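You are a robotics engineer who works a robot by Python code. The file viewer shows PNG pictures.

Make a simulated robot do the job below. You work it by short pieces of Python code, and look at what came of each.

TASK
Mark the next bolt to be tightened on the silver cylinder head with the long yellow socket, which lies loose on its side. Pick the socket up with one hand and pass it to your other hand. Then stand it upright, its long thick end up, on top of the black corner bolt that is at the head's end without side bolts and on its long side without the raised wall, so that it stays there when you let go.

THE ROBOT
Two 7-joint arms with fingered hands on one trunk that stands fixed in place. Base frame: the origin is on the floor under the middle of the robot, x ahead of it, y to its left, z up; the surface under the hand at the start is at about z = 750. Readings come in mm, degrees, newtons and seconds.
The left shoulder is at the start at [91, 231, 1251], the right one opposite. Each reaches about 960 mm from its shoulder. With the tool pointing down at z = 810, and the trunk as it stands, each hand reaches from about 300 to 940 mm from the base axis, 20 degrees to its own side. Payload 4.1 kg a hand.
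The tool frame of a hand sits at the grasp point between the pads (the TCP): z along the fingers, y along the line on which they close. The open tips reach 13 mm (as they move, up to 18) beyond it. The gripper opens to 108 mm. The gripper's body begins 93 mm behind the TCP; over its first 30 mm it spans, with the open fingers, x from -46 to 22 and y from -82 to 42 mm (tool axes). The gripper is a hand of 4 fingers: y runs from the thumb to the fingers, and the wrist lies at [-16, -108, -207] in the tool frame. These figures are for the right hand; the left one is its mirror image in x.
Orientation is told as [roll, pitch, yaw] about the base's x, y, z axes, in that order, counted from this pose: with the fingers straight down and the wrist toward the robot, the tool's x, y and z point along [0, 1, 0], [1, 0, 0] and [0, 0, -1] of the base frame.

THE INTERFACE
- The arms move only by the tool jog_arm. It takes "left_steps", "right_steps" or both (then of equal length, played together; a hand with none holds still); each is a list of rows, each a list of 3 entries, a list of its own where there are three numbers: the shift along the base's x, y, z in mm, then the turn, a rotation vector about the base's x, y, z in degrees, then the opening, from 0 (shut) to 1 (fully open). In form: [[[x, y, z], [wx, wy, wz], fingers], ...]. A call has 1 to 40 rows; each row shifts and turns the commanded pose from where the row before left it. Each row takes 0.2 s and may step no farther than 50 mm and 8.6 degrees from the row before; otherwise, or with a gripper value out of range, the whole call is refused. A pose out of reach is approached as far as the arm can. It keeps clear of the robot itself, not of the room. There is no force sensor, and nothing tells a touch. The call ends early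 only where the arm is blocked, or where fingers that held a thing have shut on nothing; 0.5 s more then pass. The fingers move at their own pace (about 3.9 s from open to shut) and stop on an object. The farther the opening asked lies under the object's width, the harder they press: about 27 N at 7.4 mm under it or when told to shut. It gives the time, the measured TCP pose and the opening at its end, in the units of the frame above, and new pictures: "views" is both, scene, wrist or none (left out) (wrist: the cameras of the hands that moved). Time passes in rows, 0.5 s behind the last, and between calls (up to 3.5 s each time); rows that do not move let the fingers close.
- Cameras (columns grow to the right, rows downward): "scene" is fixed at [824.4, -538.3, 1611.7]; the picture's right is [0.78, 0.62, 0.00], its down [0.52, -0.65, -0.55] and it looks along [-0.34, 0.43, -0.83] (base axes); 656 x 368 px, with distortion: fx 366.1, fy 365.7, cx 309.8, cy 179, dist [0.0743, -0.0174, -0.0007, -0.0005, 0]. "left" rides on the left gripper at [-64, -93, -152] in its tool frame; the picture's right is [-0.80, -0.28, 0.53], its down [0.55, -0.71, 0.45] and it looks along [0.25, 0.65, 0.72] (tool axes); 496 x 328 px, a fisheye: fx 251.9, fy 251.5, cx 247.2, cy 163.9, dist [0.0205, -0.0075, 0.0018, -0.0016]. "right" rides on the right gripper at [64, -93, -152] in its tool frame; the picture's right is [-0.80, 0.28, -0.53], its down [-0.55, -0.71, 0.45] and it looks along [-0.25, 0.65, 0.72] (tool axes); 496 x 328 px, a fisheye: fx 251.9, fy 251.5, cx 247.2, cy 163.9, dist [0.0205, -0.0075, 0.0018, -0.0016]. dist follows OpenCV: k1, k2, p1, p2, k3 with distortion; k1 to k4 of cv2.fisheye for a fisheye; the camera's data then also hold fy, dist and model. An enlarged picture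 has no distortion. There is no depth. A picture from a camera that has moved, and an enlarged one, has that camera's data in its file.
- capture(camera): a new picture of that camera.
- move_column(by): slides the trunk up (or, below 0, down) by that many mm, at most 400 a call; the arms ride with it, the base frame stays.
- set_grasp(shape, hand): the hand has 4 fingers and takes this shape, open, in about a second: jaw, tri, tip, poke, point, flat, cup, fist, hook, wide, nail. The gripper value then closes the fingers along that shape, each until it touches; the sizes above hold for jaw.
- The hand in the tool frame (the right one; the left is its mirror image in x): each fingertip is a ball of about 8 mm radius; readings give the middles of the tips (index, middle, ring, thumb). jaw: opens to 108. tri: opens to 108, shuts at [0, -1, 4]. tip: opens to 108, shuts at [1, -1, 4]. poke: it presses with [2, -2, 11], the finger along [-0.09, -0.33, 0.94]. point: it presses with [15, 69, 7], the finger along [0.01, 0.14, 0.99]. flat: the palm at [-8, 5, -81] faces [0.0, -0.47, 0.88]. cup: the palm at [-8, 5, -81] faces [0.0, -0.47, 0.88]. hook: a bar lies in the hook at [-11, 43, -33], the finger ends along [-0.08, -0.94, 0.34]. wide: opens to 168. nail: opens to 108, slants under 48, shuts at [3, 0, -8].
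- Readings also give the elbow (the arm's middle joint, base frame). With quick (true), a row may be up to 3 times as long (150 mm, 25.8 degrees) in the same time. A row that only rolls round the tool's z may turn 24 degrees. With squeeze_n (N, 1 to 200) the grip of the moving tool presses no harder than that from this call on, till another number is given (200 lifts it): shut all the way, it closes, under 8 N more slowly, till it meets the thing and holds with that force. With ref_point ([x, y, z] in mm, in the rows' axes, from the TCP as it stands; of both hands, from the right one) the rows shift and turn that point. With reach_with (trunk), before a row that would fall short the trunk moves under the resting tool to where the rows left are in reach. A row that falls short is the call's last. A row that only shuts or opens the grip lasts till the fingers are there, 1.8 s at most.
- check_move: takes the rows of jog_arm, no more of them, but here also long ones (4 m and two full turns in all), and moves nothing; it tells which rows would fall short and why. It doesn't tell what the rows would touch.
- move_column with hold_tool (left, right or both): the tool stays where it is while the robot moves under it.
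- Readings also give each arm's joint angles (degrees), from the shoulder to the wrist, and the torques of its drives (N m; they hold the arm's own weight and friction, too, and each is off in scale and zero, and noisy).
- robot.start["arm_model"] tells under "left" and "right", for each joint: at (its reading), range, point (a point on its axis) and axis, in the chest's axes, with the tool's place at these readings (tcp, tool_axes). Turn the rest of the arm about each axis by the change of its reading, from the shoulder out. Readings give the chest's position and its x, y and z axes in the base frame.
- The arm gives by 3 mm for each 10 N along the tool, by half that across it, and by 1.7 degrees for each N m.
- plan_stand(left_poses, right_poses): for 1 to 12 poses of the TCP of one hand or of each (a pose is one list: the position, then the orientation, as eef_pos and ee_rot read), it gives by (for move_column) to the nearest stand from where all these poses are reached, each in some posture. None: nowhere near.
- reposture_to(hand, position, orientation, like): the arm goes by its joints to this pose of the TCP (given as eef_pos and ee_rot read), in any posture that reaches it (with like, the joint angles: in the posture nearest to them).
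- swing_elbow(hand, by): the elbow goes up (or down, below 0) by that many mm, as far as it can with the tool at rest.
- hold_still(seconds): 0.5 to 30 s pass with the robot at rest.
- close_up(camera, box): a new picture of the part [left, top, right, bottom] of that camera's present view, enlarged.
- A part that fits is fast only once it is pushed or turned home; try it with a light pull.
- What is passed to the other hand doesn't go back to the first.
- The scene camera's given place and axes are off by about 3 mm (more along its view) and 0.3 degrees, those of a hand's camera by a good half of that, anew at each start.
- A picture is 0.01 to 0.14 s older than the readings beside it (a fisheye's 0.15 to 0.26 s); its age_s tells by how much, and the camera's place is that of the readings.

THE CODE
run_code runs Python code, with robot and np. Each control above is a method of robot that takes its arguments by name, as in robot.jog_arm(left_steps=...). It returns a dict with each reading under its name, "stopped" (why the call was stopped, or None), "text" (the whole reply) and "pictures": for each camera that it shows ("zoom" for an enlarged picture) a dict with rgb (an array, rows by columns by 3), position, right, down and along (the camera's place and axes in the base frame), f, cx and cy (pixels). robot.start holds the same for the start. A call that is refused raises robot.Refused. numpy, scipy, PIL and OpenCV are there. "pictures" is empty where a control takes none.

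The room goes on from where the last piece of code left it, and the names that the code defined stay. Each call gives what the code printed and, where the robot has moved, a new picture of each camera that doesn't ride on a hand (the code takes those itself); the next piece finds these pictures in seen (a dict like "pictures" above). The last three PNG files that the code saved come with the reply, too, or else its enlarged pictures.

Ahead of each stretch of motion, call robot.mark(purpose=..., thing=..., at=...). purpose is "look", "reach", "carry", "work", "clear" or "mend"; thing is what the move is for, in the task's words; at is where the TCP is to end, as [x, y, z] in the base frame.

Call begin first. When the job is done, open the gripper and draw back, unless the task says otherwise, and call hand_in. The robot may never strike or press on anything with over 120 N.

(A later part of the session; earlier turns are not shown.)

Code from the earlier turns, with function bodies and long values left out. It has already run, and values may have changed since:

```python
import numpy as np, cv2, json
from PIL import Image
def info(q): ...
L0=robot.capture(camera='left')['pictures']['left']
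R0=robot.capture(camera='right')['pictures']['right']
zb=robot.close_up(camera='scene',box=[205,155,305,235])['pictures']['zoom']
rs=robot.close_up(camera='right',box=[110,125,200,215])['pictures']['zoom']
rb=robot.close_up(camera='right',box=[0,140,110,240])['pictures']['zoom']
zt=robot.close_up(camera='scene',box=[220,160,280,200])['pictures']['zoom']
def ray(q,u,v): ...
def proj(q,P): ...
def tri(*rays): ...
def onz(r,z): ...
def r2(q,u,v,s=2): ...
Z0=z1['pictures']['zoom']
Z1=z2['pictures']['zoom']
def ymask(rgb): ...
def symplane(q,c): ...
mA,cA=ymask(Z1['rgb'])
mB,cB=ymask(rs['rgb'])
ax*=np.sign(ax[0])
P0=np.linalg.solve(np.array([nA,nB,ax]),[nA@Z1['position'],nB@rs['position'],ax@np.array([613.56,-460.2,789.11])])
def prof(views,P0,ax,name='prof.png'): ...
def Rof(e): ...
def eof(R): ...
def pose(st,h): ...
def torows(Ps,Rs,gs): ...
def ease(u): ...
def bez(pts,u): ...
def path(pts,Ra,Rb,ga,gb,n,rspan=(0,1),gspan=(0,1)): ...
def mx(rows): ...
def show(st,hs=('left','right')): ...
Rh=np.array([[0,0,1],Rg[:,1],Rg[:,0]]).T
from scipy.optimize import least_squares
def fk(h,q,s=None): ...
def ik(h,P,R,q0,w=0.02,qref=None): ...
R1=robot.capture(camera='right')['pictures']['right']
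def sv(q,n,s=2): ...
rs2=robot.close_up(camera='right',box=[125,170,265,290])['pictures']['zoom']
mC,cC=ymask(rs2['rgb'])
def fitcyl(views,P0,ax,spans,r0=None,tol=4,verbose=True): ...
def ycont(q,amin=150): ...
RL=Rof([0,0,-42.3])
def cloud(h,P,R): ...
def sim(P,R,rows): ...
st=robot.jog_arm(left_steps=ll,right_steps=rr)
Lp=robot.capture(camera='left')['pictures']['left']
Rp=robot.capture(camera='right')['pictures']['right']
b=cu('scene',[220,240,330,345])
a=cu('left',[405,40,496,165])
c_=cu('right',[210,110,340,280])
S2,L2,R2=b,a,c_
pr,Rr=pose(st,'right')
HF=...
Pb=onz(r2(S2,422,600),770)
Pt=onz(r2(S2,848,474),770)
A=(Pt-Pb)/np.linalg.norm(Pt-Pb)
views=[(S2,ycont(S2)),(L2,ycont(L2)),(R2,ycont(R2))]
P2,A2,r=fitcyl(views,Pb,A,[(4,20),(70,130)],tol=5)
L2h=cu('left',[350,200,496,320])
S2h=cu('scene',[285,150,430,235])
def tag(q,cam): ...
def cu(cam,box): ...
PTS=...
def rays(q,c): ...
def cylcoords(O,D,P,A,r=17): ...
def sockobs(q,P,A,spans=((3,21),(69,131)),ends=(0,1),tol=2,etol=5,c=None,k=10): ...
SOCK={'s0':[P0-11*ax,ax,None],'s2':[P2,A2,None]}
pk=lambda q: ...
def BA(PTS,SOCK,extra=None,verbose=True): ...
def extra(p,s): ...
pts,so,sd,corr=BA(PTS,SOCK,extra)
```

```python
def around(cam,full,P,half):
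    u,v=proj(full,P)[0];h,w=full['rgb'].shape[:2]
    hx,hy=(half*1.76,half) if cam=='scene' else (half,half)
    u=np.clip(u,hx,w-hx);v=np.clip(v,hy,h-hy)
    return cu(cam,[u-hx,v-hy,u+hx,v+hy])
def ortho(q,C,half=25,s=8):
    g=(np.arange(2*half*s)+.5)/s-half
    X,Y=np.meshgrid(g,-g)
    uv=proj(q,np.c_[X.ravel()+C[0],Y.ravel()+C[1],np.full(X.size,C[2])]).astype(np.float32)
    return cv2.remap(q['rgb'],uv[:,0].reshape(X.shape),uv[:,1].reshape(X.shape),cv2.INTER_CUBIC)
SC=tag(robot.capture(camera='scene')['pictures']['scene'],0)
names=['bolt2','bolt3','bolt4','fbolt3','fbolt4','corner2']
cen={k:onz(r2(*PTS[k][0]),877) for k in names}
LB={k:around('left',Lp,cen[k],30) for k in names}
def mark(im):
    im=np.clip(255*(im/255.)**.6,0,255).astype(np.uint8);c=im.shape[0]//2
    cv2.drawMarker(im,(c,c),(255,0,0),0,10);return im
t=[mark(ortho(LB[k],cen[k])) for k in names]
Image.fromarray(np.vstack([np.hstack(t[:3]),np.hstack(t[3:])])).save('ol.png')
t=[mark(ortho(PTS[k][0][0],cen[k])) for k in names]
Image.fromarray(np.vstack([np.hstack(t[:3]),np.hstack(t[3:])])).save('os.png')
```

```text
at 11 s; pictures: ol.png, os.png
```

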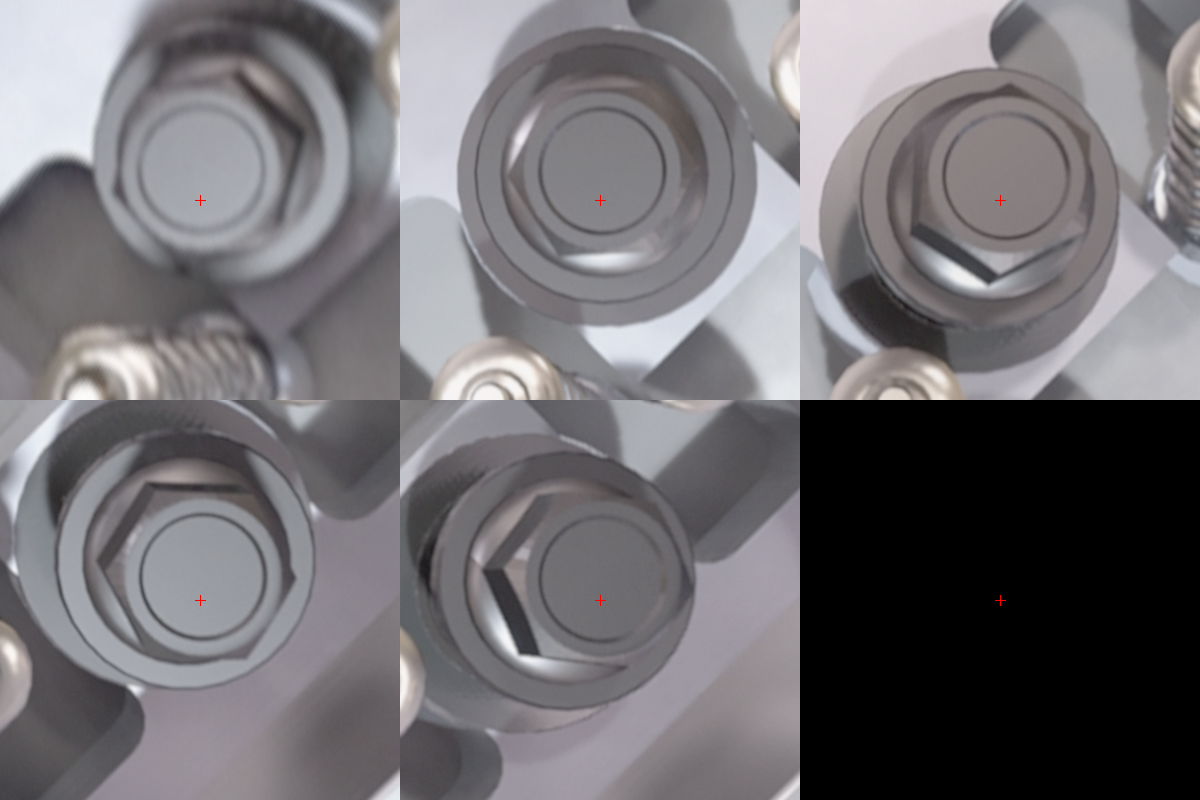

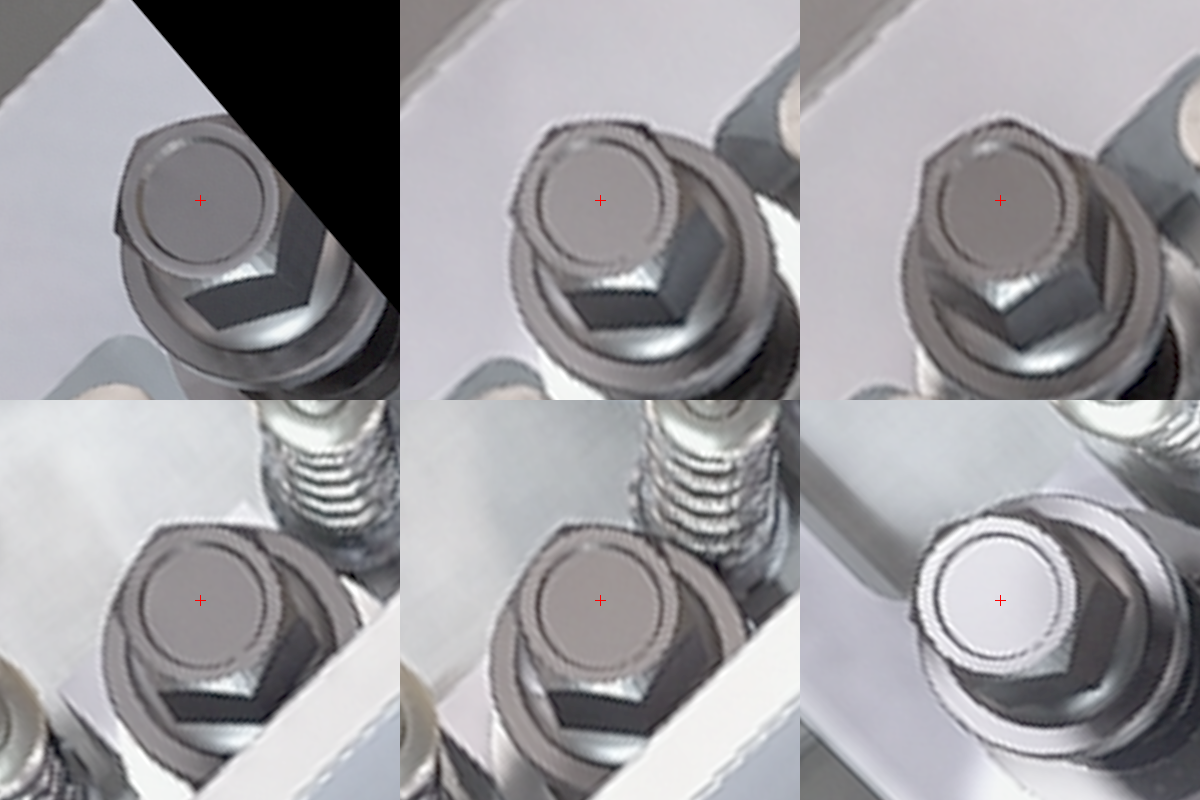

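```python
def opick(q,C,u,v,half=25,s=8):
    u%=2*half*s;v%=2*half*s
    uv=proj(q,[C[0]+(u+.5)/s-half,C[1]-((v+.5)/s-half),C[2]])[0]
    return (q,(uv[0]+.5)*2-.5,(uv[1]+.5)*2-.5)
for k,l,s in [('bolt2',(201,167),(201,200)),('bolt3',(602,171),(599,201)),('bolt4',(1007,176),(1001,203)),('fbolt3',(203,577),(204,603)),('fbolt4',(602,578),(599,602))]:
    PTS[k]=[opick(PTS[k][0][0],cen[k],*s),opick(LB[k],cen[k],*l)]+[o for o in PTS[k][1:] if o[0] is not L2h]
PTS['corner2']=[opick(zb,cen['corner2'],997,596)]+PTS['corner2'][1:2]
for k in PTS: PTS[k]=[o for o in PTS[k] if o[0] is not L2h]
def sockobs(q,P,A,spans=((3,21),(69,131)),ends=(0,1),tol=2,etol=5,c=None):
    c=ycont(q) if c is None else c
    h,w=q['rgb'].shape[:2];c=c[(c[:,0]>1)&(c[:,1]>1)&(c[:,0]<w-2)&(c[:,1]<h-2)]
    D=rays(q,c);O=np.tile(q['position'],(len(D),1));rho,t,dt,sn=cylcoords(O,D,P,A)
    out=[]
    def add(m,kind):
        i=np.where(m)[0]
        if len(i)>=8: out.append((q,D[i[np.linspace(0,len(i)-1,min(len(i),30)).astype(int)]],kind))
    sp=np.any([(t>a)&(t<b) for a,b in spans],0)
    add(sp&(abs(rho-17)<tol),'side');add(sp&(abs(rho+17)<tol),'side')
    if 0 in ends: add((abs(rho)<12)&(abs(t+abs(dt))<etol),'bot')
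    if 1 in ends: add((abs(rho)<12)&(abs(t-dt-135)<etol),'top')
    return out
def BA(PTS,SOCK,extra=None,verbose=True):
    poses=sorted({pk(o[0]) for v in PTS.values() for o in v}|{pk(o[0]) for v in SOCK.values() for o in v[2]})
    poses=[p for p in poses if p[0]>0]
    pr_={k:[(o[0],r2(*o)[1]) for o in v] for k,v in PTS.items()}
    x0=[np.zeros(18),np.zeros(6*len(poses)),[17,135.]]+[tri(*[r2(*o) for o in v])[0] for v in PTS.values()]+[np.r_[v[0],v[1]*100] for v in SOCK.values()]
    x0=np.concatenate(x0);i1=18+6*len(poses)
    def corr(x,q,D):
        M=np.array([q['right'],q['down'],q['along']]).T;e=x[6*q['cam']:6*q['cam']+6].copy()
        if q['cam']>0 and pk(q) in poses: j=18+6*poses.index(pk(q));e=e+x[j:j+6]
        w=M@np.radians(e[3:]);D=D+np.cross(w,D)
        return q['position']+M@e[:3],D/np.linalg.norm(D,axis=-1,keepdims=True)
    def un(x):
        pts={k:x[i1+2+3*i:i1+5+3*i] for i,k in enumerate(PTS)};j=i1+2+3*len(PTS)
        so={k:(x[j+6*i:j+6*i+3],x[j+6*i+3:j+6*i+6]) for i,k in enumerate(SOCK)}
        return pts,so
    def f(x,rep=False):
        pts,so=un(x);r,L=x[i1:i1+2]
        res=[x[:6]/[2,2,3.5,.2,.2,.2],x[6:18]/np.tile([1.2,1.2,1.8,.12,.12,.12],2),x[18:i1]/np.tile([.3,.3,.3,.06,.06,.06],len(poses))]
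        for k,v in pr_.items():
            ee=[]
            for q,d in v:
                o,d=corr(x,q,d);e=np.cross(pts[k]-o,d);ee.append(round(float(np.linalg.norm(e)),2))
                res.append(e/np.hypot(.25,.6*np.linalg.norm(pts[k]-o)/q['f']))
            if rep: print(k,pts[k],ee)
        for k,v in SOCK.items():
            P,A=so[k];res.append([np.linalg.norm(A)-100]);A=A/np.linalg.norm(A);ee=[]
            for q,D,kind in v[2]:
                o,D=corr(x,q,D);rho,t,dt,sn=cylcoords(np.tile(o,(len(D),1)),D,P,A,r);px=.5*np.linalg.norm(o-P)/q['f']
                e=abs(rho)+px-r if kind=='side' else ((t+abs(dt))*sn-px if kind=='bot' else (t-dt-L)*sn+px)
                ee.append((q['cam'],kind,round(float(np.median(e)),2),round(float(e.std()),2)))
                res.append(e/(np.sqrt(len(e))*(.12 if kind=='side' else .4)))
            if rep: print(k,P,np.round(A,4).tolist(),ee)
        if extra: res.append(extra(pts,{k:(p,a/np.linalg.norm(a)) for k,(p,a) in so.items()}))
        return np.concatenate(res)
    s=least_squares(f,x0,loss='soft_l1',max_nfev=25)
    if verbose: f(s.x,True);print('cams',s.x[:18].reshape(3,6),'r,L',s.x[i1:i1+2])
    sd=np.sqrt(np.diag(np.linalg.pinv(s.jac.T@s.jac)))
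    pts,so=un(s.x)
    return pts,{k:(p,a/np.linalg.norm(a)) for k,(p,a) in so.items()},un(sd),lambda q,D:corr(s.x,q,D)
SOCK['s0'][2]=sockobs(Z1,*SOCK['s0'][:2],c=cA)+sockobs(rs,*SOCK['s0'][:2],c=cB,ends=(1,))+sockobs(rs2,*SOCK['s0'][:2],c=cC,spans=((72,131),),ends=(1,))
SOCK['s2'][2]=sockobs(S2,P2,A2)+sockobs(L2,P2,A2,spans=((90,131),),etol=3)
pts,so,sd,corr=BA(PTS,SOCK,extra);print(sd[1],sd[0]['target'])
```

```text
target [ 387.24 -252.12  873.11] [0.05, 0.19]
corner2 [ 463.37 -328.22  873.89] [0.05, 0.1]
bolt2 [ 459.42 -180.57  873.56] [0.11, 0.44, 0.37]
tube1 [ 459.75 -253.16  896.05] [0.14, 0.49]
spring1 [ 417.29 -239.19  876.03] [0.16, 1.15]
spring2 [ 445.92 -210.44  876.18] [0.17, 1.74]
tube2 [ 531.74 -180.93  896.19] [0.12, 0.2, 1.76]
tube3 [ 603.06 -108.82  896.15] [0.1, 0.36, 0.41]
tube4 [674.78 -36.88 896.21] [0.12, 0.7, 1.08]
bolt3 [ 530.77 -108.67  873.6 ] [0.03, 0.02]
bolt4 [602.69 -36.89 874.51] [0.01, 0.01]
fbolt3 [ 606.69 -184.13  873.73] [0.17, 0.24, 1.37]
fbolt4 [ 678.21 -112.23  874.46] [0.19, 0.09]
pin [ 616.98 -457.82  785.76] [0.11, 0.13]
iPIP [ 665.36 -381.02  957.82] [0.36, 0.08, 0.37]
iDIP [ 664.85 -369.24  933.67] [0.14, 0.03, 0.02]
tMCP [ 601.62 -340.52  970.69] [0.1, 0.03]
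tIP [ 616.15 -339.5   936.99] [0.64, 0.04, 0.54]
s0 [ 602.9  -460.09  770.77] [0.6721, 0.7404, 0.0014] [(0, 'side', 0.01, 0.11), (0, 'side', -0.0, 0.1), (0, 'bot', 0.13, 0.12), (0, 'top', -0.17, 0.15), (2, 'side', -0.22, 0.13), (2, 'side', -0.2, 0.17), (2, 'top', -0.23, 0.16), (2, 'side', 0.13, 0.09), (2, 'side', 0.12, 0.13), (2, 'top', 0.21, 0.1)]
s2 [ 601.41 -483.99  771.05] [0.576, 0.8174, -0.0005] [(0, 'side', -0.17, 0.17), (0, 'side', -0.2, 0.16), (0, 'bot', -0.02, 0.17), (0, 'top', -0.18, 0.19), (1, 'side', 0.28, 0.24), (1, 'side', 0.31, 0.24), (1, 'bot', -0.12, 0.21), (1, 'top', 0.27, 0.24)]
cams [[ 1.29 -0.16 -0.32 -0.04  0.25 -0.09]
 [-0.43  0.02  2.2  -0.03 -0.09  0.  ]
 [ 0.28 -0.54  0.46  0.12 -0.07  0.03]] r,L [ 17.14 134.73]
{'s0': (array([1.01, 1.02, 1.97]), array([0.69, 0.76, 0.51])), 's2': (array([1.05, 1.04, 2.03]), array([0.64, 0.84, 0.76]))} [1.24 1.13 2.06]
at 11 s; pictures: none, as the robot has not moved
```

```python
P,A=so['s2'];yaw=np.degrees(np.arctan2(A[1],A[0]))-90
Rg2=Rof([0,0,yaw]);G=P+76*A+1.0*Rg2[:,1];G[2]=764
pr,Rr=pose(st,'right')
rows=path([pr,G+[0,0,115],G+[0,0,45],G],Rr,Rg2,.55,.55,12,rspan=(0,.72))
print(G,yaw,mx(rows))
assert 'every row is in reach' in robot.check_move(right_steps=rows)['text']
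robot.mark(purpose='mend',thing='long yellow socket',at=G.tolist())
st=robot.jog_arm(right_steps=rows);show(st,['right'])
a0=cu('right',[140,135,345,305]);sv(a0,'r0')
st=robot.jog_arm(right_steps=[[[0,0,0],[0,0,0],0]]*2);show(st,['right'])
a=cu('right',[140,135,345,305]);b=cu('scene',[228,282,323,342])
pr,Rr=pose(st,'right')
views=[(b,ycont(b)),(a,ycont(a))]
P,A,r=fitcyl(views,pr+Rr@[-78,-4,-5],Rr[:,0],[(4,20),(90,130)],tol=6)
print(Rr.T@A,r, Rr.T@(P+78*A-pr),P+78*A)
prof(views,P,A);sv(a,'r')
```

```text
[ 646.   -422.44  764.  ] -35.17317975825034 (np.float64(17.892337921215475), np.float64(3.535875401361065))
t 13.7 stopped None chest [9.4, -6.3, 1226.7]
  right eef_pos [645.7, -422.1, 764.0]
  right ee_rot [0.1, 0.1, -35.2]
  right gripper_width 57.0
  right fingertips [[7.6, 36.8, 3.8], [-9.0, 37.3, 3.8], [-27.1, 38.1, -0.2], [-3.7, -36.5, 2.9]]
  right joint angles [27.8, 55.3, -51.3, 97.1, 19.0, -70.5, 88.2]
  right joint torques [17.32, 12.74, 8.95, 3.54, -1.54, -0.05, 0.21]
  right elbow [246.4, -525.5, 1033.2]
t 16.5 stopped None chest [9.8, -6.5, 1226.7]
  right eef_pos [646.2, -422.3, 763.1]
  right ee_rot [0.2, 0.1, -35.2]
  right gripper_width 23.8
  right fingertips [[8.9, 18.1, 4.8], [-10.0, 20.3, 4.7], [-27.1, 13.9, -0.4], [-1.7, -19.7, 2.3]]
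  right joint angles [27.8, 55.3, -51.2, 97.1, 19.0, -70.5, 88.2]
  right joint torques [20.0, 14.62, 10.08, 4.02, -2.02, -0.1, 0.16]
  right elbow [246.4, -525.5, 1033.2]
  view 0 -1 165 0.06 1.33
  view 0 1 140 0.13 1.0
  view 1 -1 122 -0.23 3.02
  view 1 1 107 -0.11 0.12
[ 1.   -0.01  0.01] 16.825028535446243 [-0.01 -1.83 -9.8 ] [ 644.69 -421.29  772.9 ]
at 17 s; pictures: scene, r0.png, prof.png, r.png
```

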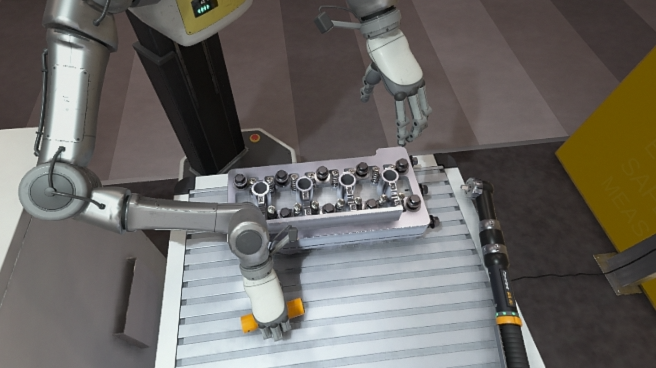

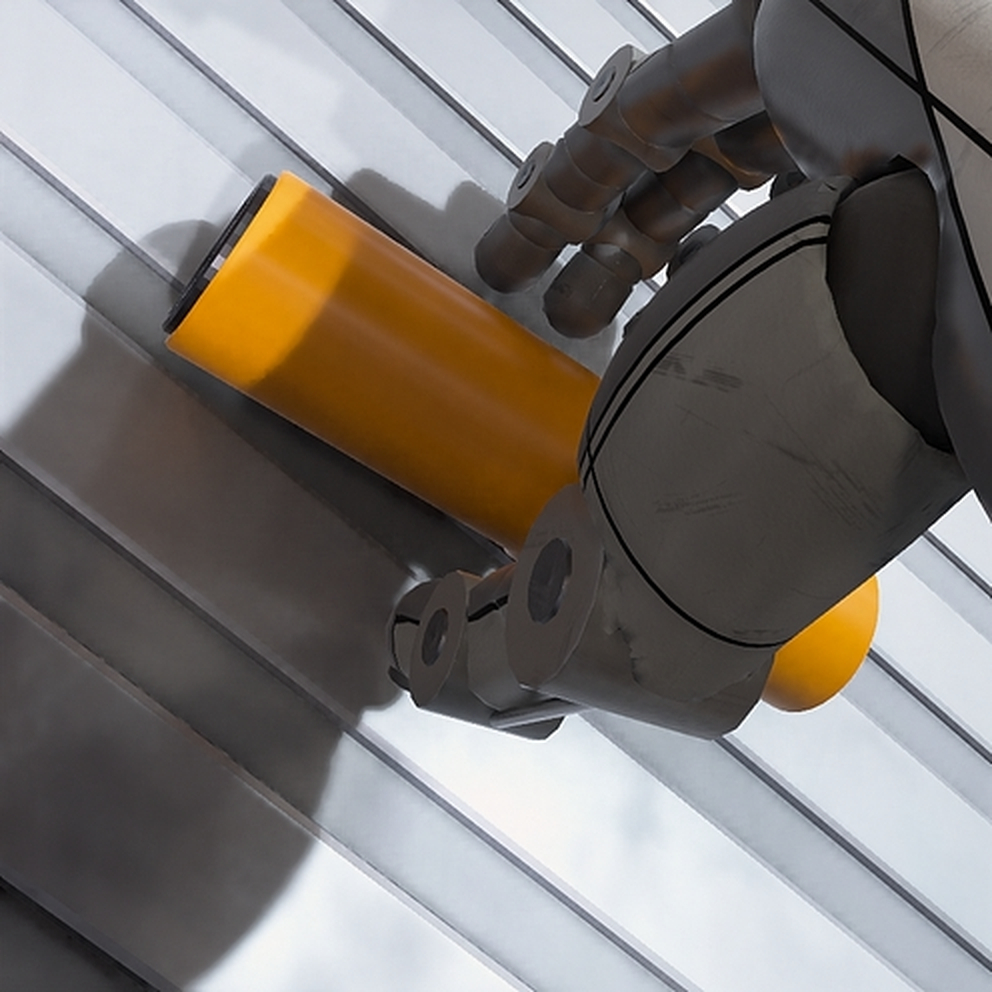

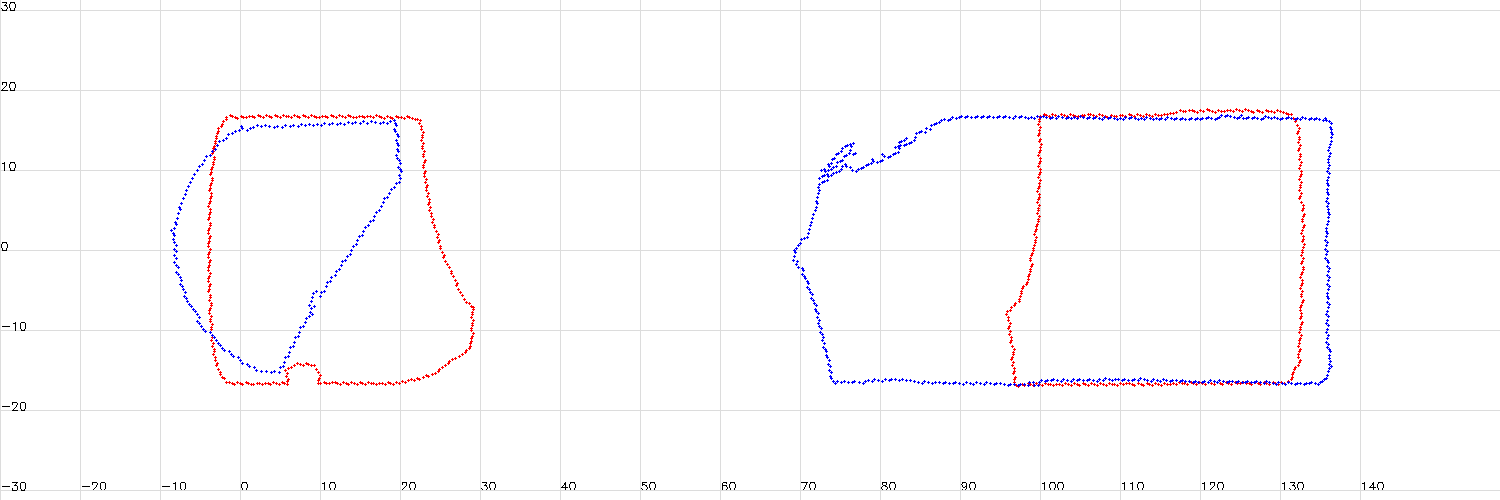

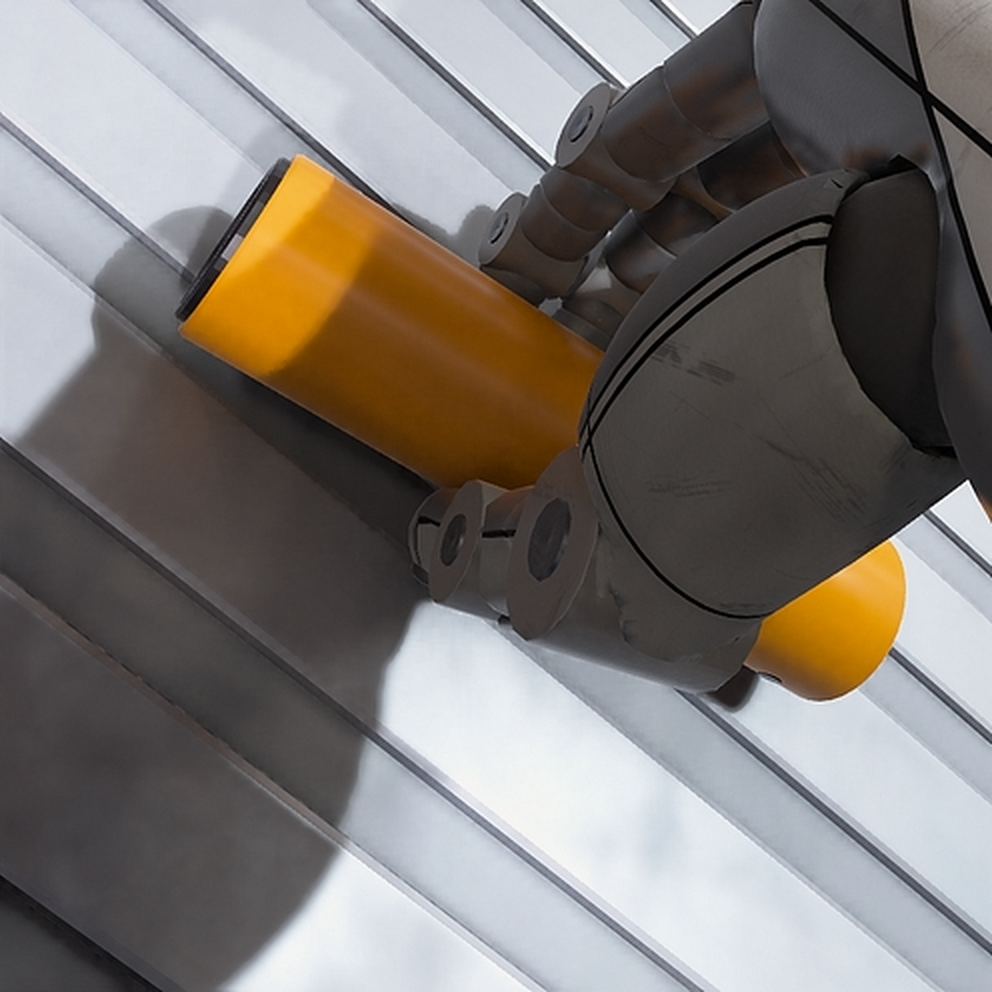

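```python
def inhand_mask(cam,box):
    q=cu(cam,box);hsv=cv2.cvtColor(q['rgb'],cv2.COLOR_RGB2HSV)
    return q,((hsv[...,0]>8)&(hsv[...,0]<30)&(hsv[...,1]>120)&(hsv[...,2]>60))
_,m0=inhand_mask('right',[140,135,345,305])
H=np.array([600,-230,1028.])
pl,Rl=pose(st,'left');pr,Rr=pose(st,'right')
up=[[[0,0,d],[0,0,0],0] for d in (4,8,12,14)]
p1=pr+[0,0,38]
LP=H+Rh@[0,-2,-10]+[0,0,100]
n=22
rr=path([p1,p1+[0,0,110],H+[15,-70,-10],H],Rr,Rh,0,0,n,rspan=(.08,1))
ll=path([pl,(pl+LP)/2+[0,25,20],LP],Rl,RL,.95,.6,n,rspan=(0,1),gspan=(.3,1))
still=[[[0,0,0],[0,0,0],.95]]*4
assert 'every row is in reach' in robot.check_move(left_steps=still+ll,right_steps=up+rr)['text']
robot.mark(purpose='carry',thing='long yellow socket, to the other hand',at=H.tolist())
st=robot.jog_arm(right_steps=up);show(st,['right'])
q,m1=inhand_mask('right',[140,135,345,305]);iou=(m0&m1).sum()/(m0|m1).sum();print('iou',iou)
if st['stopped'] is None and iou>.9:
    st=robot.jog_arm(left_steps=ll,right_steps=rr);show(st)
    q,m1=inhand_mask('right',[140,135,345,305]);print('iou',(m0&m1).sum()/(m0|m1).sum())
Lp3=tag(robot.capture(camera='left')['pictures']['left'],1);Rp3=tag(robot.capture(camera='right')['pictures']['right'],2)
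sv(Lp3,'l');sv(Rp3,'r')
```

```text
t 18.0 stopped None chest [9.8, -6.6, 1226.2]
  right eef_pos [646.4, -422.1, 800.6]
  right ee_rot [0.2, 0.1, -35.2]
  right gripper_width 23.8
  right fingertips [[8.7, 19.1, 3.0], [-10.0, 20.3, 4.7], [-27.1, 13.9, -0.4], [-1.7, -19.7, 2.3]]
  right joint angles [29.6, 58.5, -50.4, 102.1, 22.4, -74.1, 88.1]
  right joint torques [20.26, 14.73, 10.64, 3.64, -2.16, -0.03, 0.13]
  right elbow [246.5, -539.5, 1056.5]
iou 0.8360160143802599
at 18 s; pictures: scene, l.png, r.png
```

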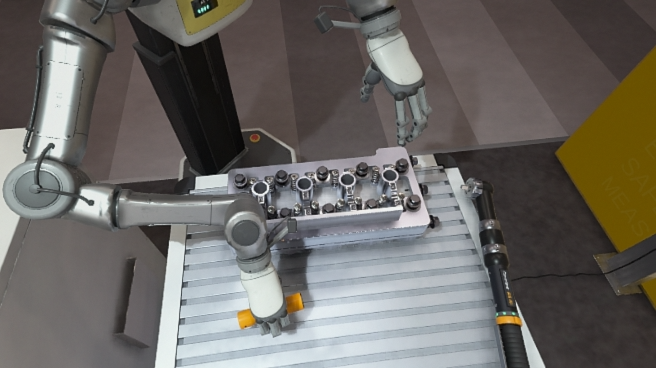

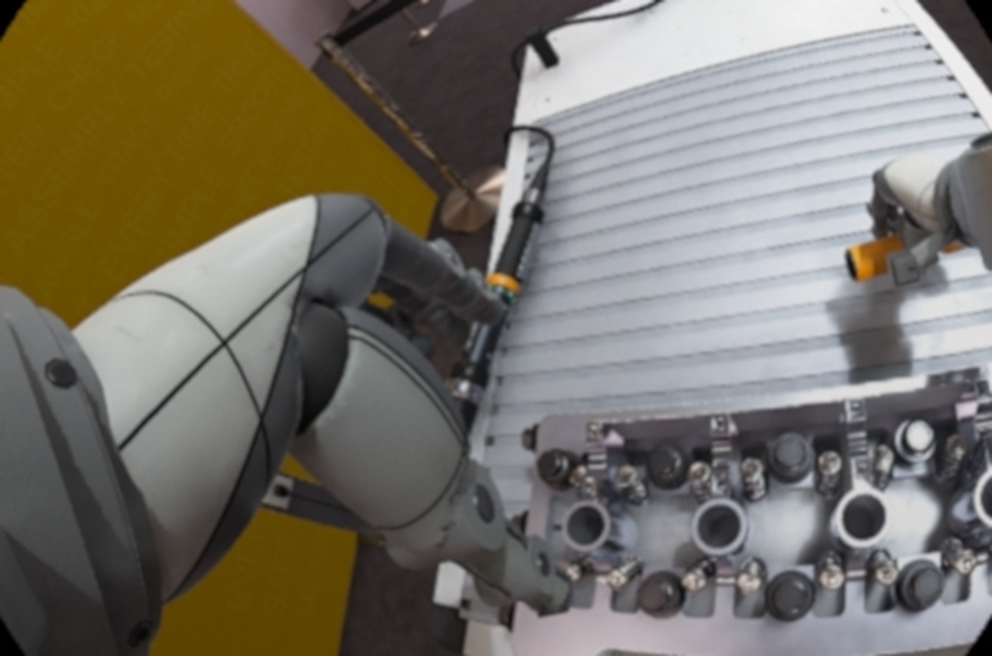

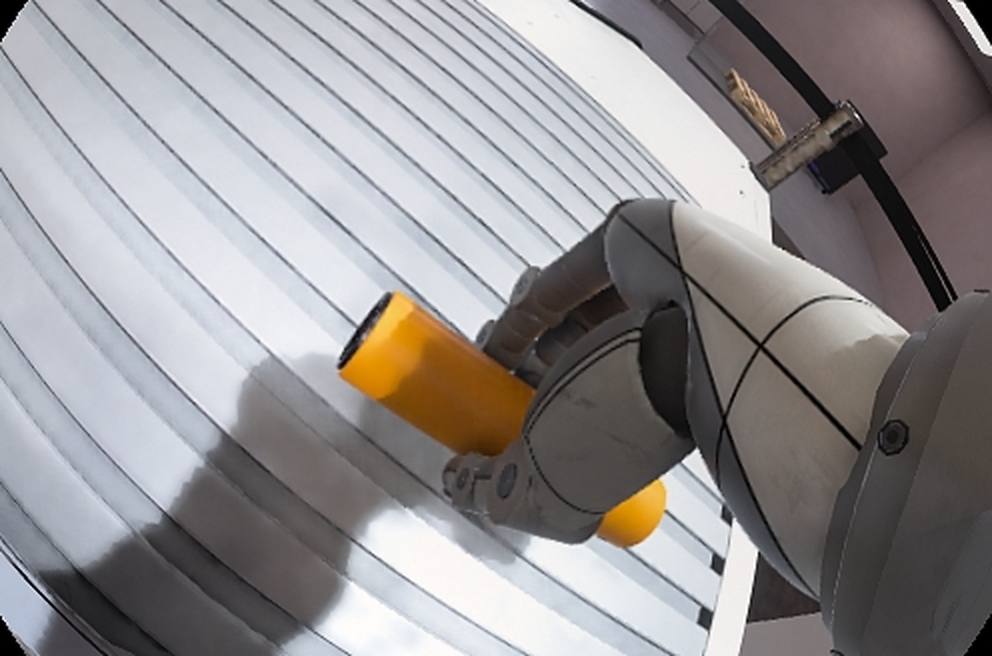

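```python
def cq(q):
    q=dict(q);M=np.array([q['right'],q['down'],q['along']]);o,M=corr(q,M)
    q['position']=o;q['right'],q['down'],q['along']=M;return q
def fitsock(qs,P,A,spans,ends,it=(7,4,2,1.2),L=134.7,r=17.1,verbose=True):
    qs=[cq(q) for q in qs];cs=[ycont(q) for q in qs]
    for tol in it:
        ob=sum([sockobs(q,P,A,spans=s,ends=e,tol=tol,etol=tol+2,c=c) for q,c,s,e in zip(qs,cs,spans,ends)],[])
        def f(x,rep=False):
            p,a=x[:3],x[3:];res=[[np.linalg.norm(a)-100],.002*(p-P)];a=a/np.linalg.norm(a)
            for q,D,kind in ob:
                o=q['position'];rho,t,dt,sn=cylcoords(np.tile(o,(len(D),1)),D,p,a,r);px=.5*np.linalg.norm(o-p)/q['f']
                e=abs(rho)+px-r if kind=='side' else ((t+abs(dt))*sn-px if kind=='bot' else (t-dt-L)*sn+px)
                if rep: print('  ',q['cam'],kind,round(np.median(e),2),round(e.std(),2),round(t.min()),round(t.max()))
                res.append(e)
            return np.concatenate(res)
        s=least_squares(f,np.r_[P,100*A],loss='cauchy',f_scale=tol/5)
        P,A=s.x[:3],s.x[3:]/np.linalg.norm(s.x[3:])
    if verbose: f(s.x,True);prof(list(zip(qs,cs)),P,A)
    return P,A
pr,Rr=pose(st,'right')
a=cu('right',[140,135,345,305]);b=cu('scene',[225,280,320,342]);c=cu('left',[415,90,496,165])
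P,A=fitsock([b,a,c],pr+Rr@[-78,-2,0],Rr@[1,0,-.1]/np.hypot(1,.1),[((3,21),(102,131)),((3,15),(92,131)),((105,131),)],[(0,1),(0,1),(1,)])
print(Rr.T@(P-pr),np.round(Rr.T@A,3).tolist(),Rr.T@(P+78*A-pr))
sv(a,'r');sv(c,'l')
```

```text
0 side -0.14 0.29 4 130
   0 side -0.1 0.16 3 131
   0 bot -0.07 0.1 -3 -2
   0 top 0.31 0.12 134 135
   2 side -0.5 0.17 92 131
   2 side 0.11 0.25 92 131
   2 bot 0.72 0.59 -16 -9
   2 top -0.04 0.13 132 133
   1 side 0.2 0.3 105 131
   1 side -0.28 0.19 105 131
   1 top -0.43 0.26 128 130
[-76.3   -1.51  -3.21] [0.997, 0.005, -0.074] [ 1.48 -1.09 -8.98]
at 18 s; pictures: prof.png, r.png, l.png
```

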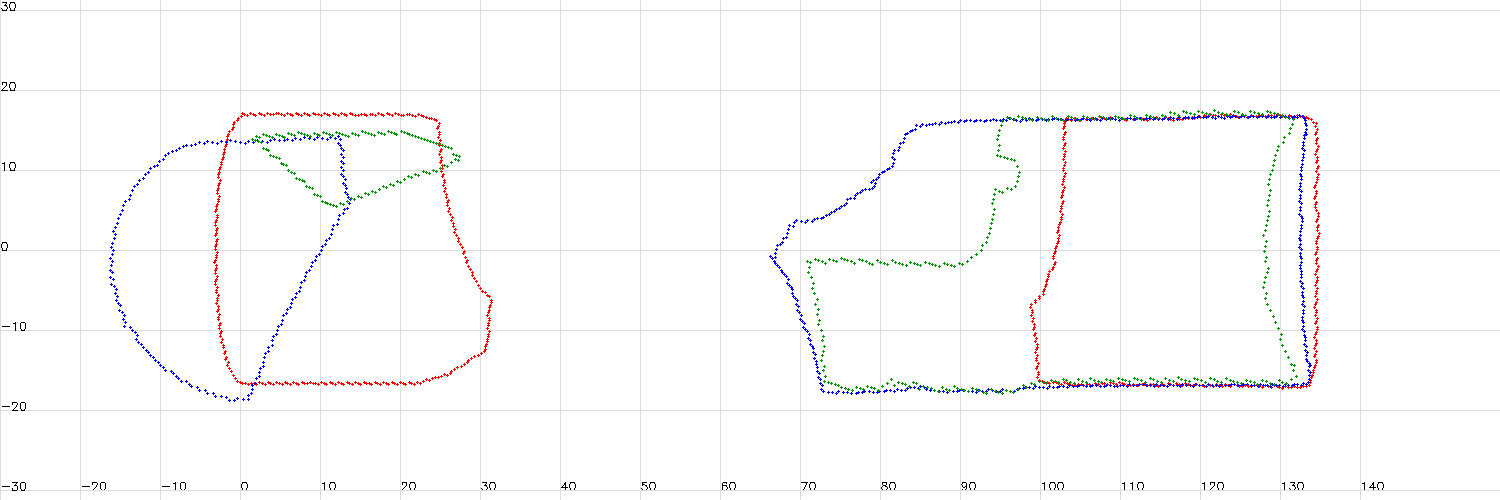

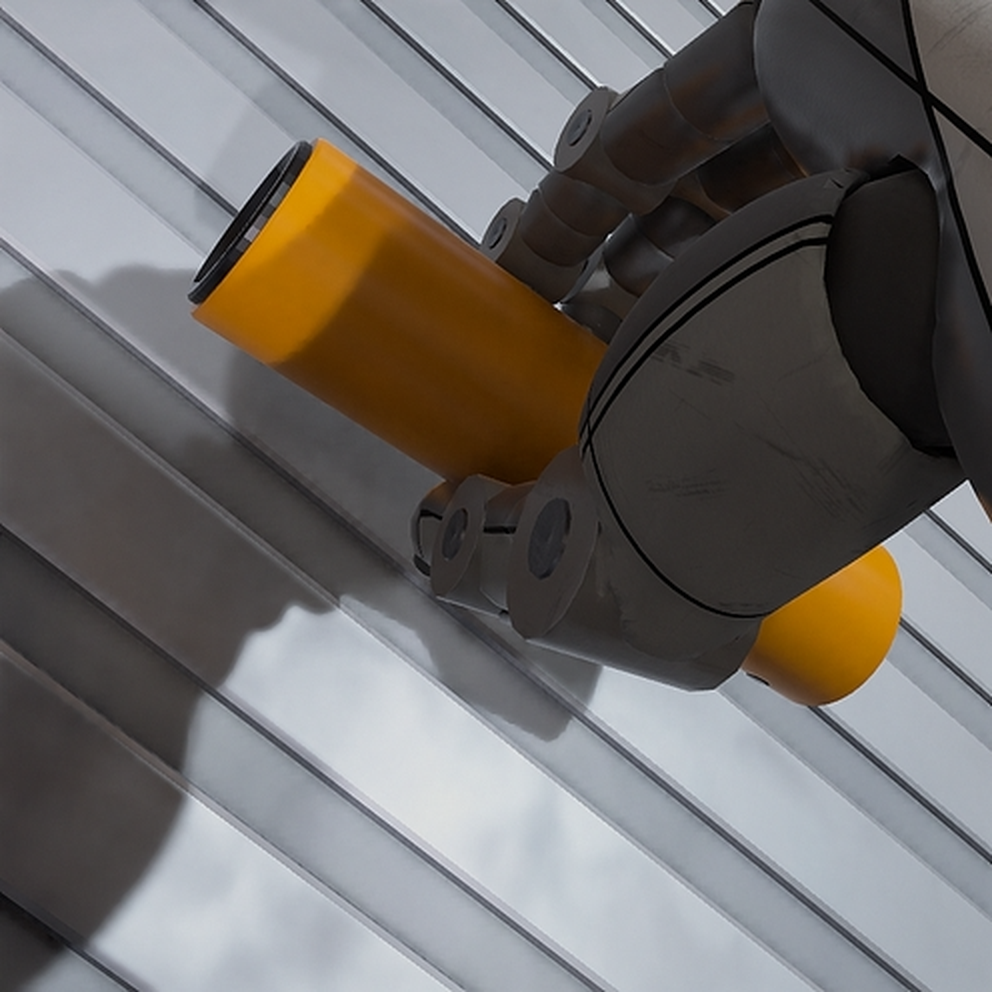

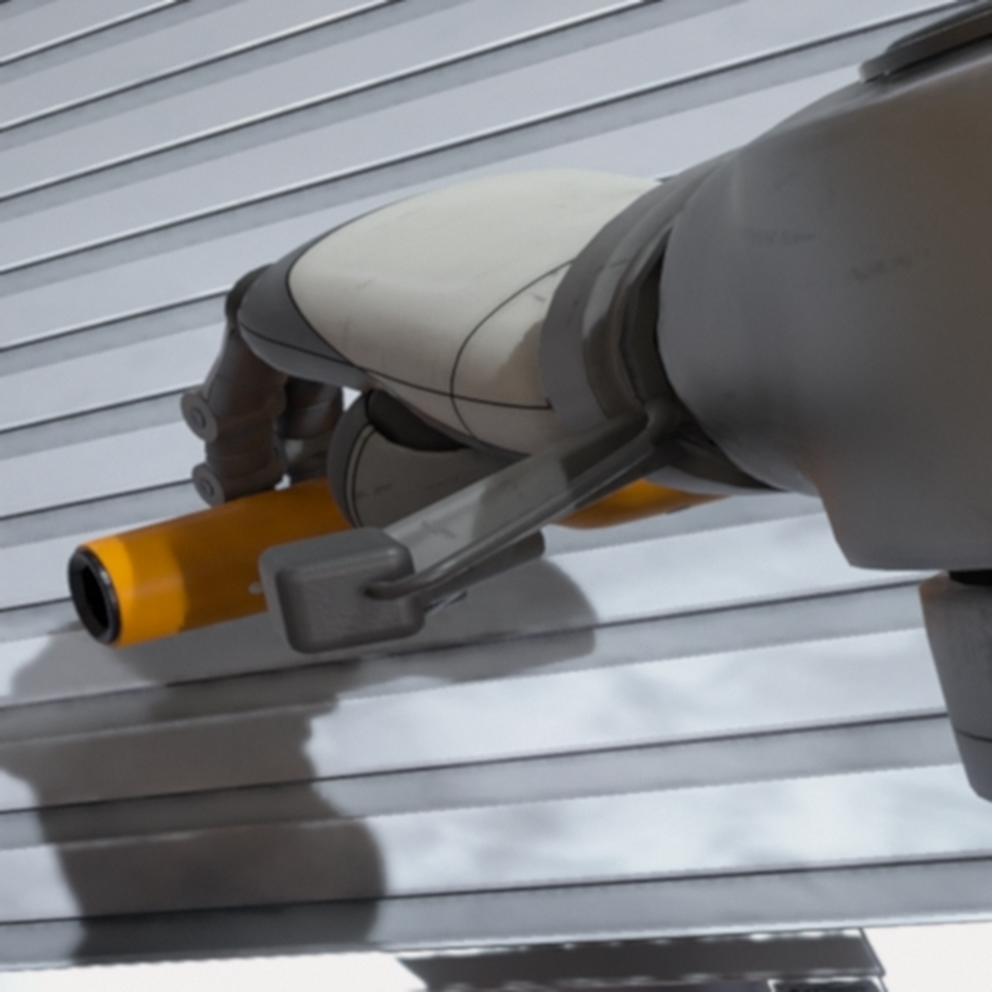

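```python
q,m2=inhand_mask('right',[140,135,345,305]);print('iou',(m2&m1).sum()/(m2|m1).sum())
P,A=fitsock([b,a,c],pr+Rr@[-77,-1.5,2],Rr@[1,0,-.14]/np.hypot(1,.14),[((3,21),(105,131)),((3,12),(92,131)),((3,18),(105,131),)],[(0,1),(0,1),(1,)],it=(3,2,1.5,1.2))
print(Rr.T@(P-pr),np.round(Rr.T@A,3).tolist(),Rr.T@(P+78*A-pr))
print(robot.capture(camera='scene')['text'][:600])
```

```text
iou 0.9955935251798561
   0 side -0.09 0.24 3 130
   0 side -0.11 0.15 3 131
   0 bot -0.08 0.09 -3 -2
   0 top 0.33 0.12 134 135
   2 side -0.5 0.18 92 131
   2 side 0.08 0.28 92 131
   2 bot 0.74 0.59 -16 -9
   2 top -0.04 0.14 132 133
   1 side 0.2 0.3 105 131
   1 side -0.28 0.19 105 131
   1 top -0.43 0.27 128 130
[-76.32  -1.54  -3.22] [0.997, 0.006, -0.074] [ 1.47 -1.1  -8.98]
taken
at 18 s; pictures: prof.png
```

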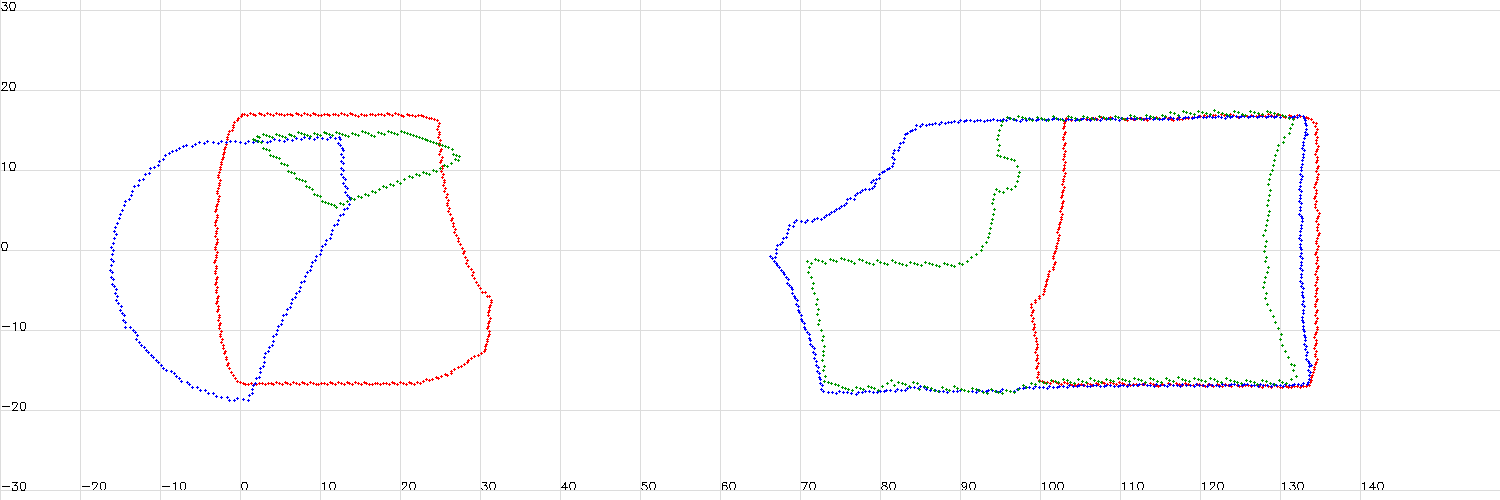

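```python
def fitsock(qs,P,A,spans,ends,it=(7,4,2,1.2),L=134.7,r=17.1,verbose=True,usecorr=True):
    qs=[cq(q) if usecorr else q for q in qs];cs=[ycont(q) for q in qs]
    for tol in it:
        ob=[]
        for q,c,s,e in zip(qs,cs,spans,ends):
            for i,s_ in enumerate(s): ob+=sockobs(q,P,A,spans=(s_,),ends=e if i==0 else (),tol=tol,etol=tol+2,c=c)
        e1=np.cross(A,[.3,-.5,.2]);e1/=np.linalg.norm(e1);e2=np.cross(A,e1)
        def un(x):
            a=A+(x[3]*e1+x[4]*e2)/100;return P+x[:3],a/np.linalg.norm(a)
        def f(x,rep=False):
            p,a=un(x);res=[.002*x]
            for q,D,kind in ob:
                o=q['position'];rho,t,dt,sn=cylcoords(np.tile(o,(len(D),1)),D,p,a,r);px=.5*np.linalg.norm(o-p)/q['f']
                e=abs(rho)+px-r if kind=='side' else ((t+abs(dt))*sn-px if kind=='bot' else (t-dt-L)*sn+px)
                if rep: print('  ',q['cam'],kind,round(np.median(e),2),round(e.std(),2),round(t.min()),round(t.max()))
                res.append(e*(1 if kind=='side' else .3))
            return np.concatenate(res)
        s=least_squares(f,np.zeros(5),loss='soft_l1',f_scale=tol/8)
        if verbose and tol==it[-1]: f(s.x,True)
        P,A=un(s.x)
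    if verbose: prof(list(zip(qs,cs)),P,A)
    return P,A
for uc in (False,True):
    P,A=fitsock([b,a,c],pr+Rr@[-77,-1.5,-3],Rr@[1,0,-.07]/np.hypot(1,.07),[((3,21),(105,131)),((1,11),(92,131)),((3,18),(105,131),)],[(0,1),(0,1),(1,)],it=(5,4,3,2),usecorr=uc)
    print(Rr.T@(P-pr),np.round(Rr.T@A,3).tolist(),Rr.T@(P+78*A-pr))
```

```text
0 side -0.22 0.1 3 21
   0 side -0.23 0.09 3 21
   0 bot -0.7 0.11 -3 -2
   0 top -1.16 0.14 133 134
   0 side -0.14 0.25 105 131
   0 side -0.23 0.12 105 131
   2 side -0.26 0.14 2 11
   2 top 3.04 0.12 136 137
   2 side -0.19 0.15 92 131
   2 side -0.48 0.2 92 131
   1 side 0.17 0.38 6 18
   1 top 0.6 0.28 129 131
   1 side -0.16 0.21 105 131
   1 side 0.04 0.3 105 131
[-80.43  -2.09  -8.99] [0.999, -0.002, -0.033] [ -2.47  -2.24 -11.58]
   0 side -0.09 0.1 3 21
   0 side -0.27 0.09 3 21
   0 bot 0.23 0.1 -2 -1
   0 top 0.03 0.12 135 135
   0 side -0.27 0.23 105 131
   0 side -0.14 0.14 105 131
   2 side -0.71 0.12 1 11
   2 bot 2.25 0.22 -13 -8
   2 top -0.27 0.11 133 133
   2 side -0.36 0.14 92 131
   2 side 0.01 0.2 92 131
   1 side 0.22 0.47 4 18
   1 top -0.72 0.25 128 130
   1 side 0.23 0.25 105 131
   1 side -0.35 0.3 105 130
[-76.74  -0.56  -7.03] [0.999, -0.002, -0.04] [  1.2   -0.72 -10.15]
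at 18 s; pictures: prof.png
```

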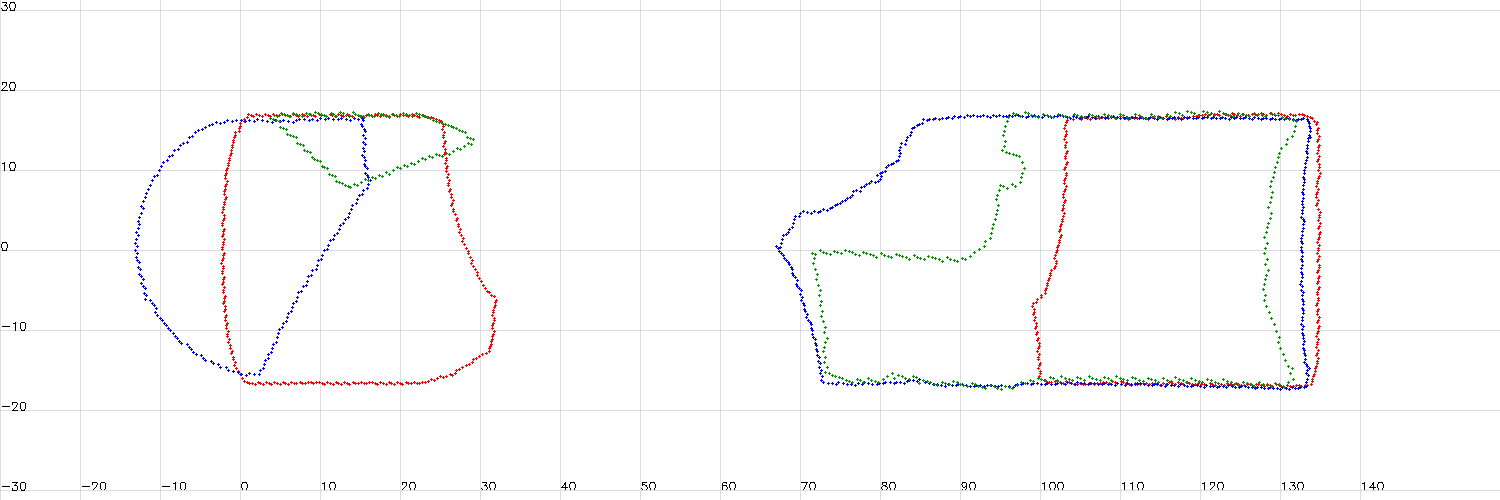

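```python
SOCK['s3']=[P,A,sockobs(b,P+(np.array(b['position'])*0),A,spans=((3,21),(105,131)),ends=(),tol=0.01)];del SOCK['s3']
V3=(b,a,c,P,A)
robot.mark(purpose='carry',thing='long yellow socket, to the other hand',at=H.tolist())
st=robot.jog_arm(left_steps=ll,right_steps=rr);show(st)
q,m2=inhand_mask('right',[140,135,345,305]);print('iou',(m2&m1).sum()/(m2|m1).sum())
Lp3=tag(robot.capture(camera='left')['pictures']['left'],1);Rp3=tag(robot.capture(camera='right')['pictures']['right'],2)
sv(Lp3,'l');sv(Rp3,'r')
```

```text
t 22.3 stopped stopped in row 16 (right hand): the arm was blocked; the commanded pose is now the measured one chest [9.3, -6.4, 1227.1]
  left eef_pos [610.1, -171.2, 1132.5]
  left ee_rot [0.2, 0.3, -33.3]
  left gripper_width 72.1
  left fingertips [[-7.9, 45.4, 3.8], [10.4, 46.3, 4.1], [27.1, 48.4, -0.1], [5.7, -42.7, 2.6]]
  left joint angles [106.1, 27.3, -79.8, 80.5, -98.1, 61.6, -132.0]
  left joint torques [23.88, 5.84, 7.13, -2.17, 0.68, -0.9, -0.17]
  left elbow [458.1, 232.6, 1371.0]
  right eef_pos [618.9, -316.6, 987.2]
  right ee_rot [54.3, -1.5, -39.6]
  right gripper_width 23.0
  right fingertips [[8.8, 17.9, 4.3], [-10.0, 20.3, 4.7], [-27.1, 13.9, -0.4], [-1.7, -19.7, 2.3]]
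  right joint angles [6.8, 59.1, -23.3, 127.7, 9.9, -50.6, 118.7]
  right joint torques [13.47, 14.19, 10.49, 5.93, -1.99, 1.02, 0.15]
  right elbow [136.2, -560.1, 1026.4]
iou 0.515899472775847
at 23 s; pictures: scene, l.png, r.png
```

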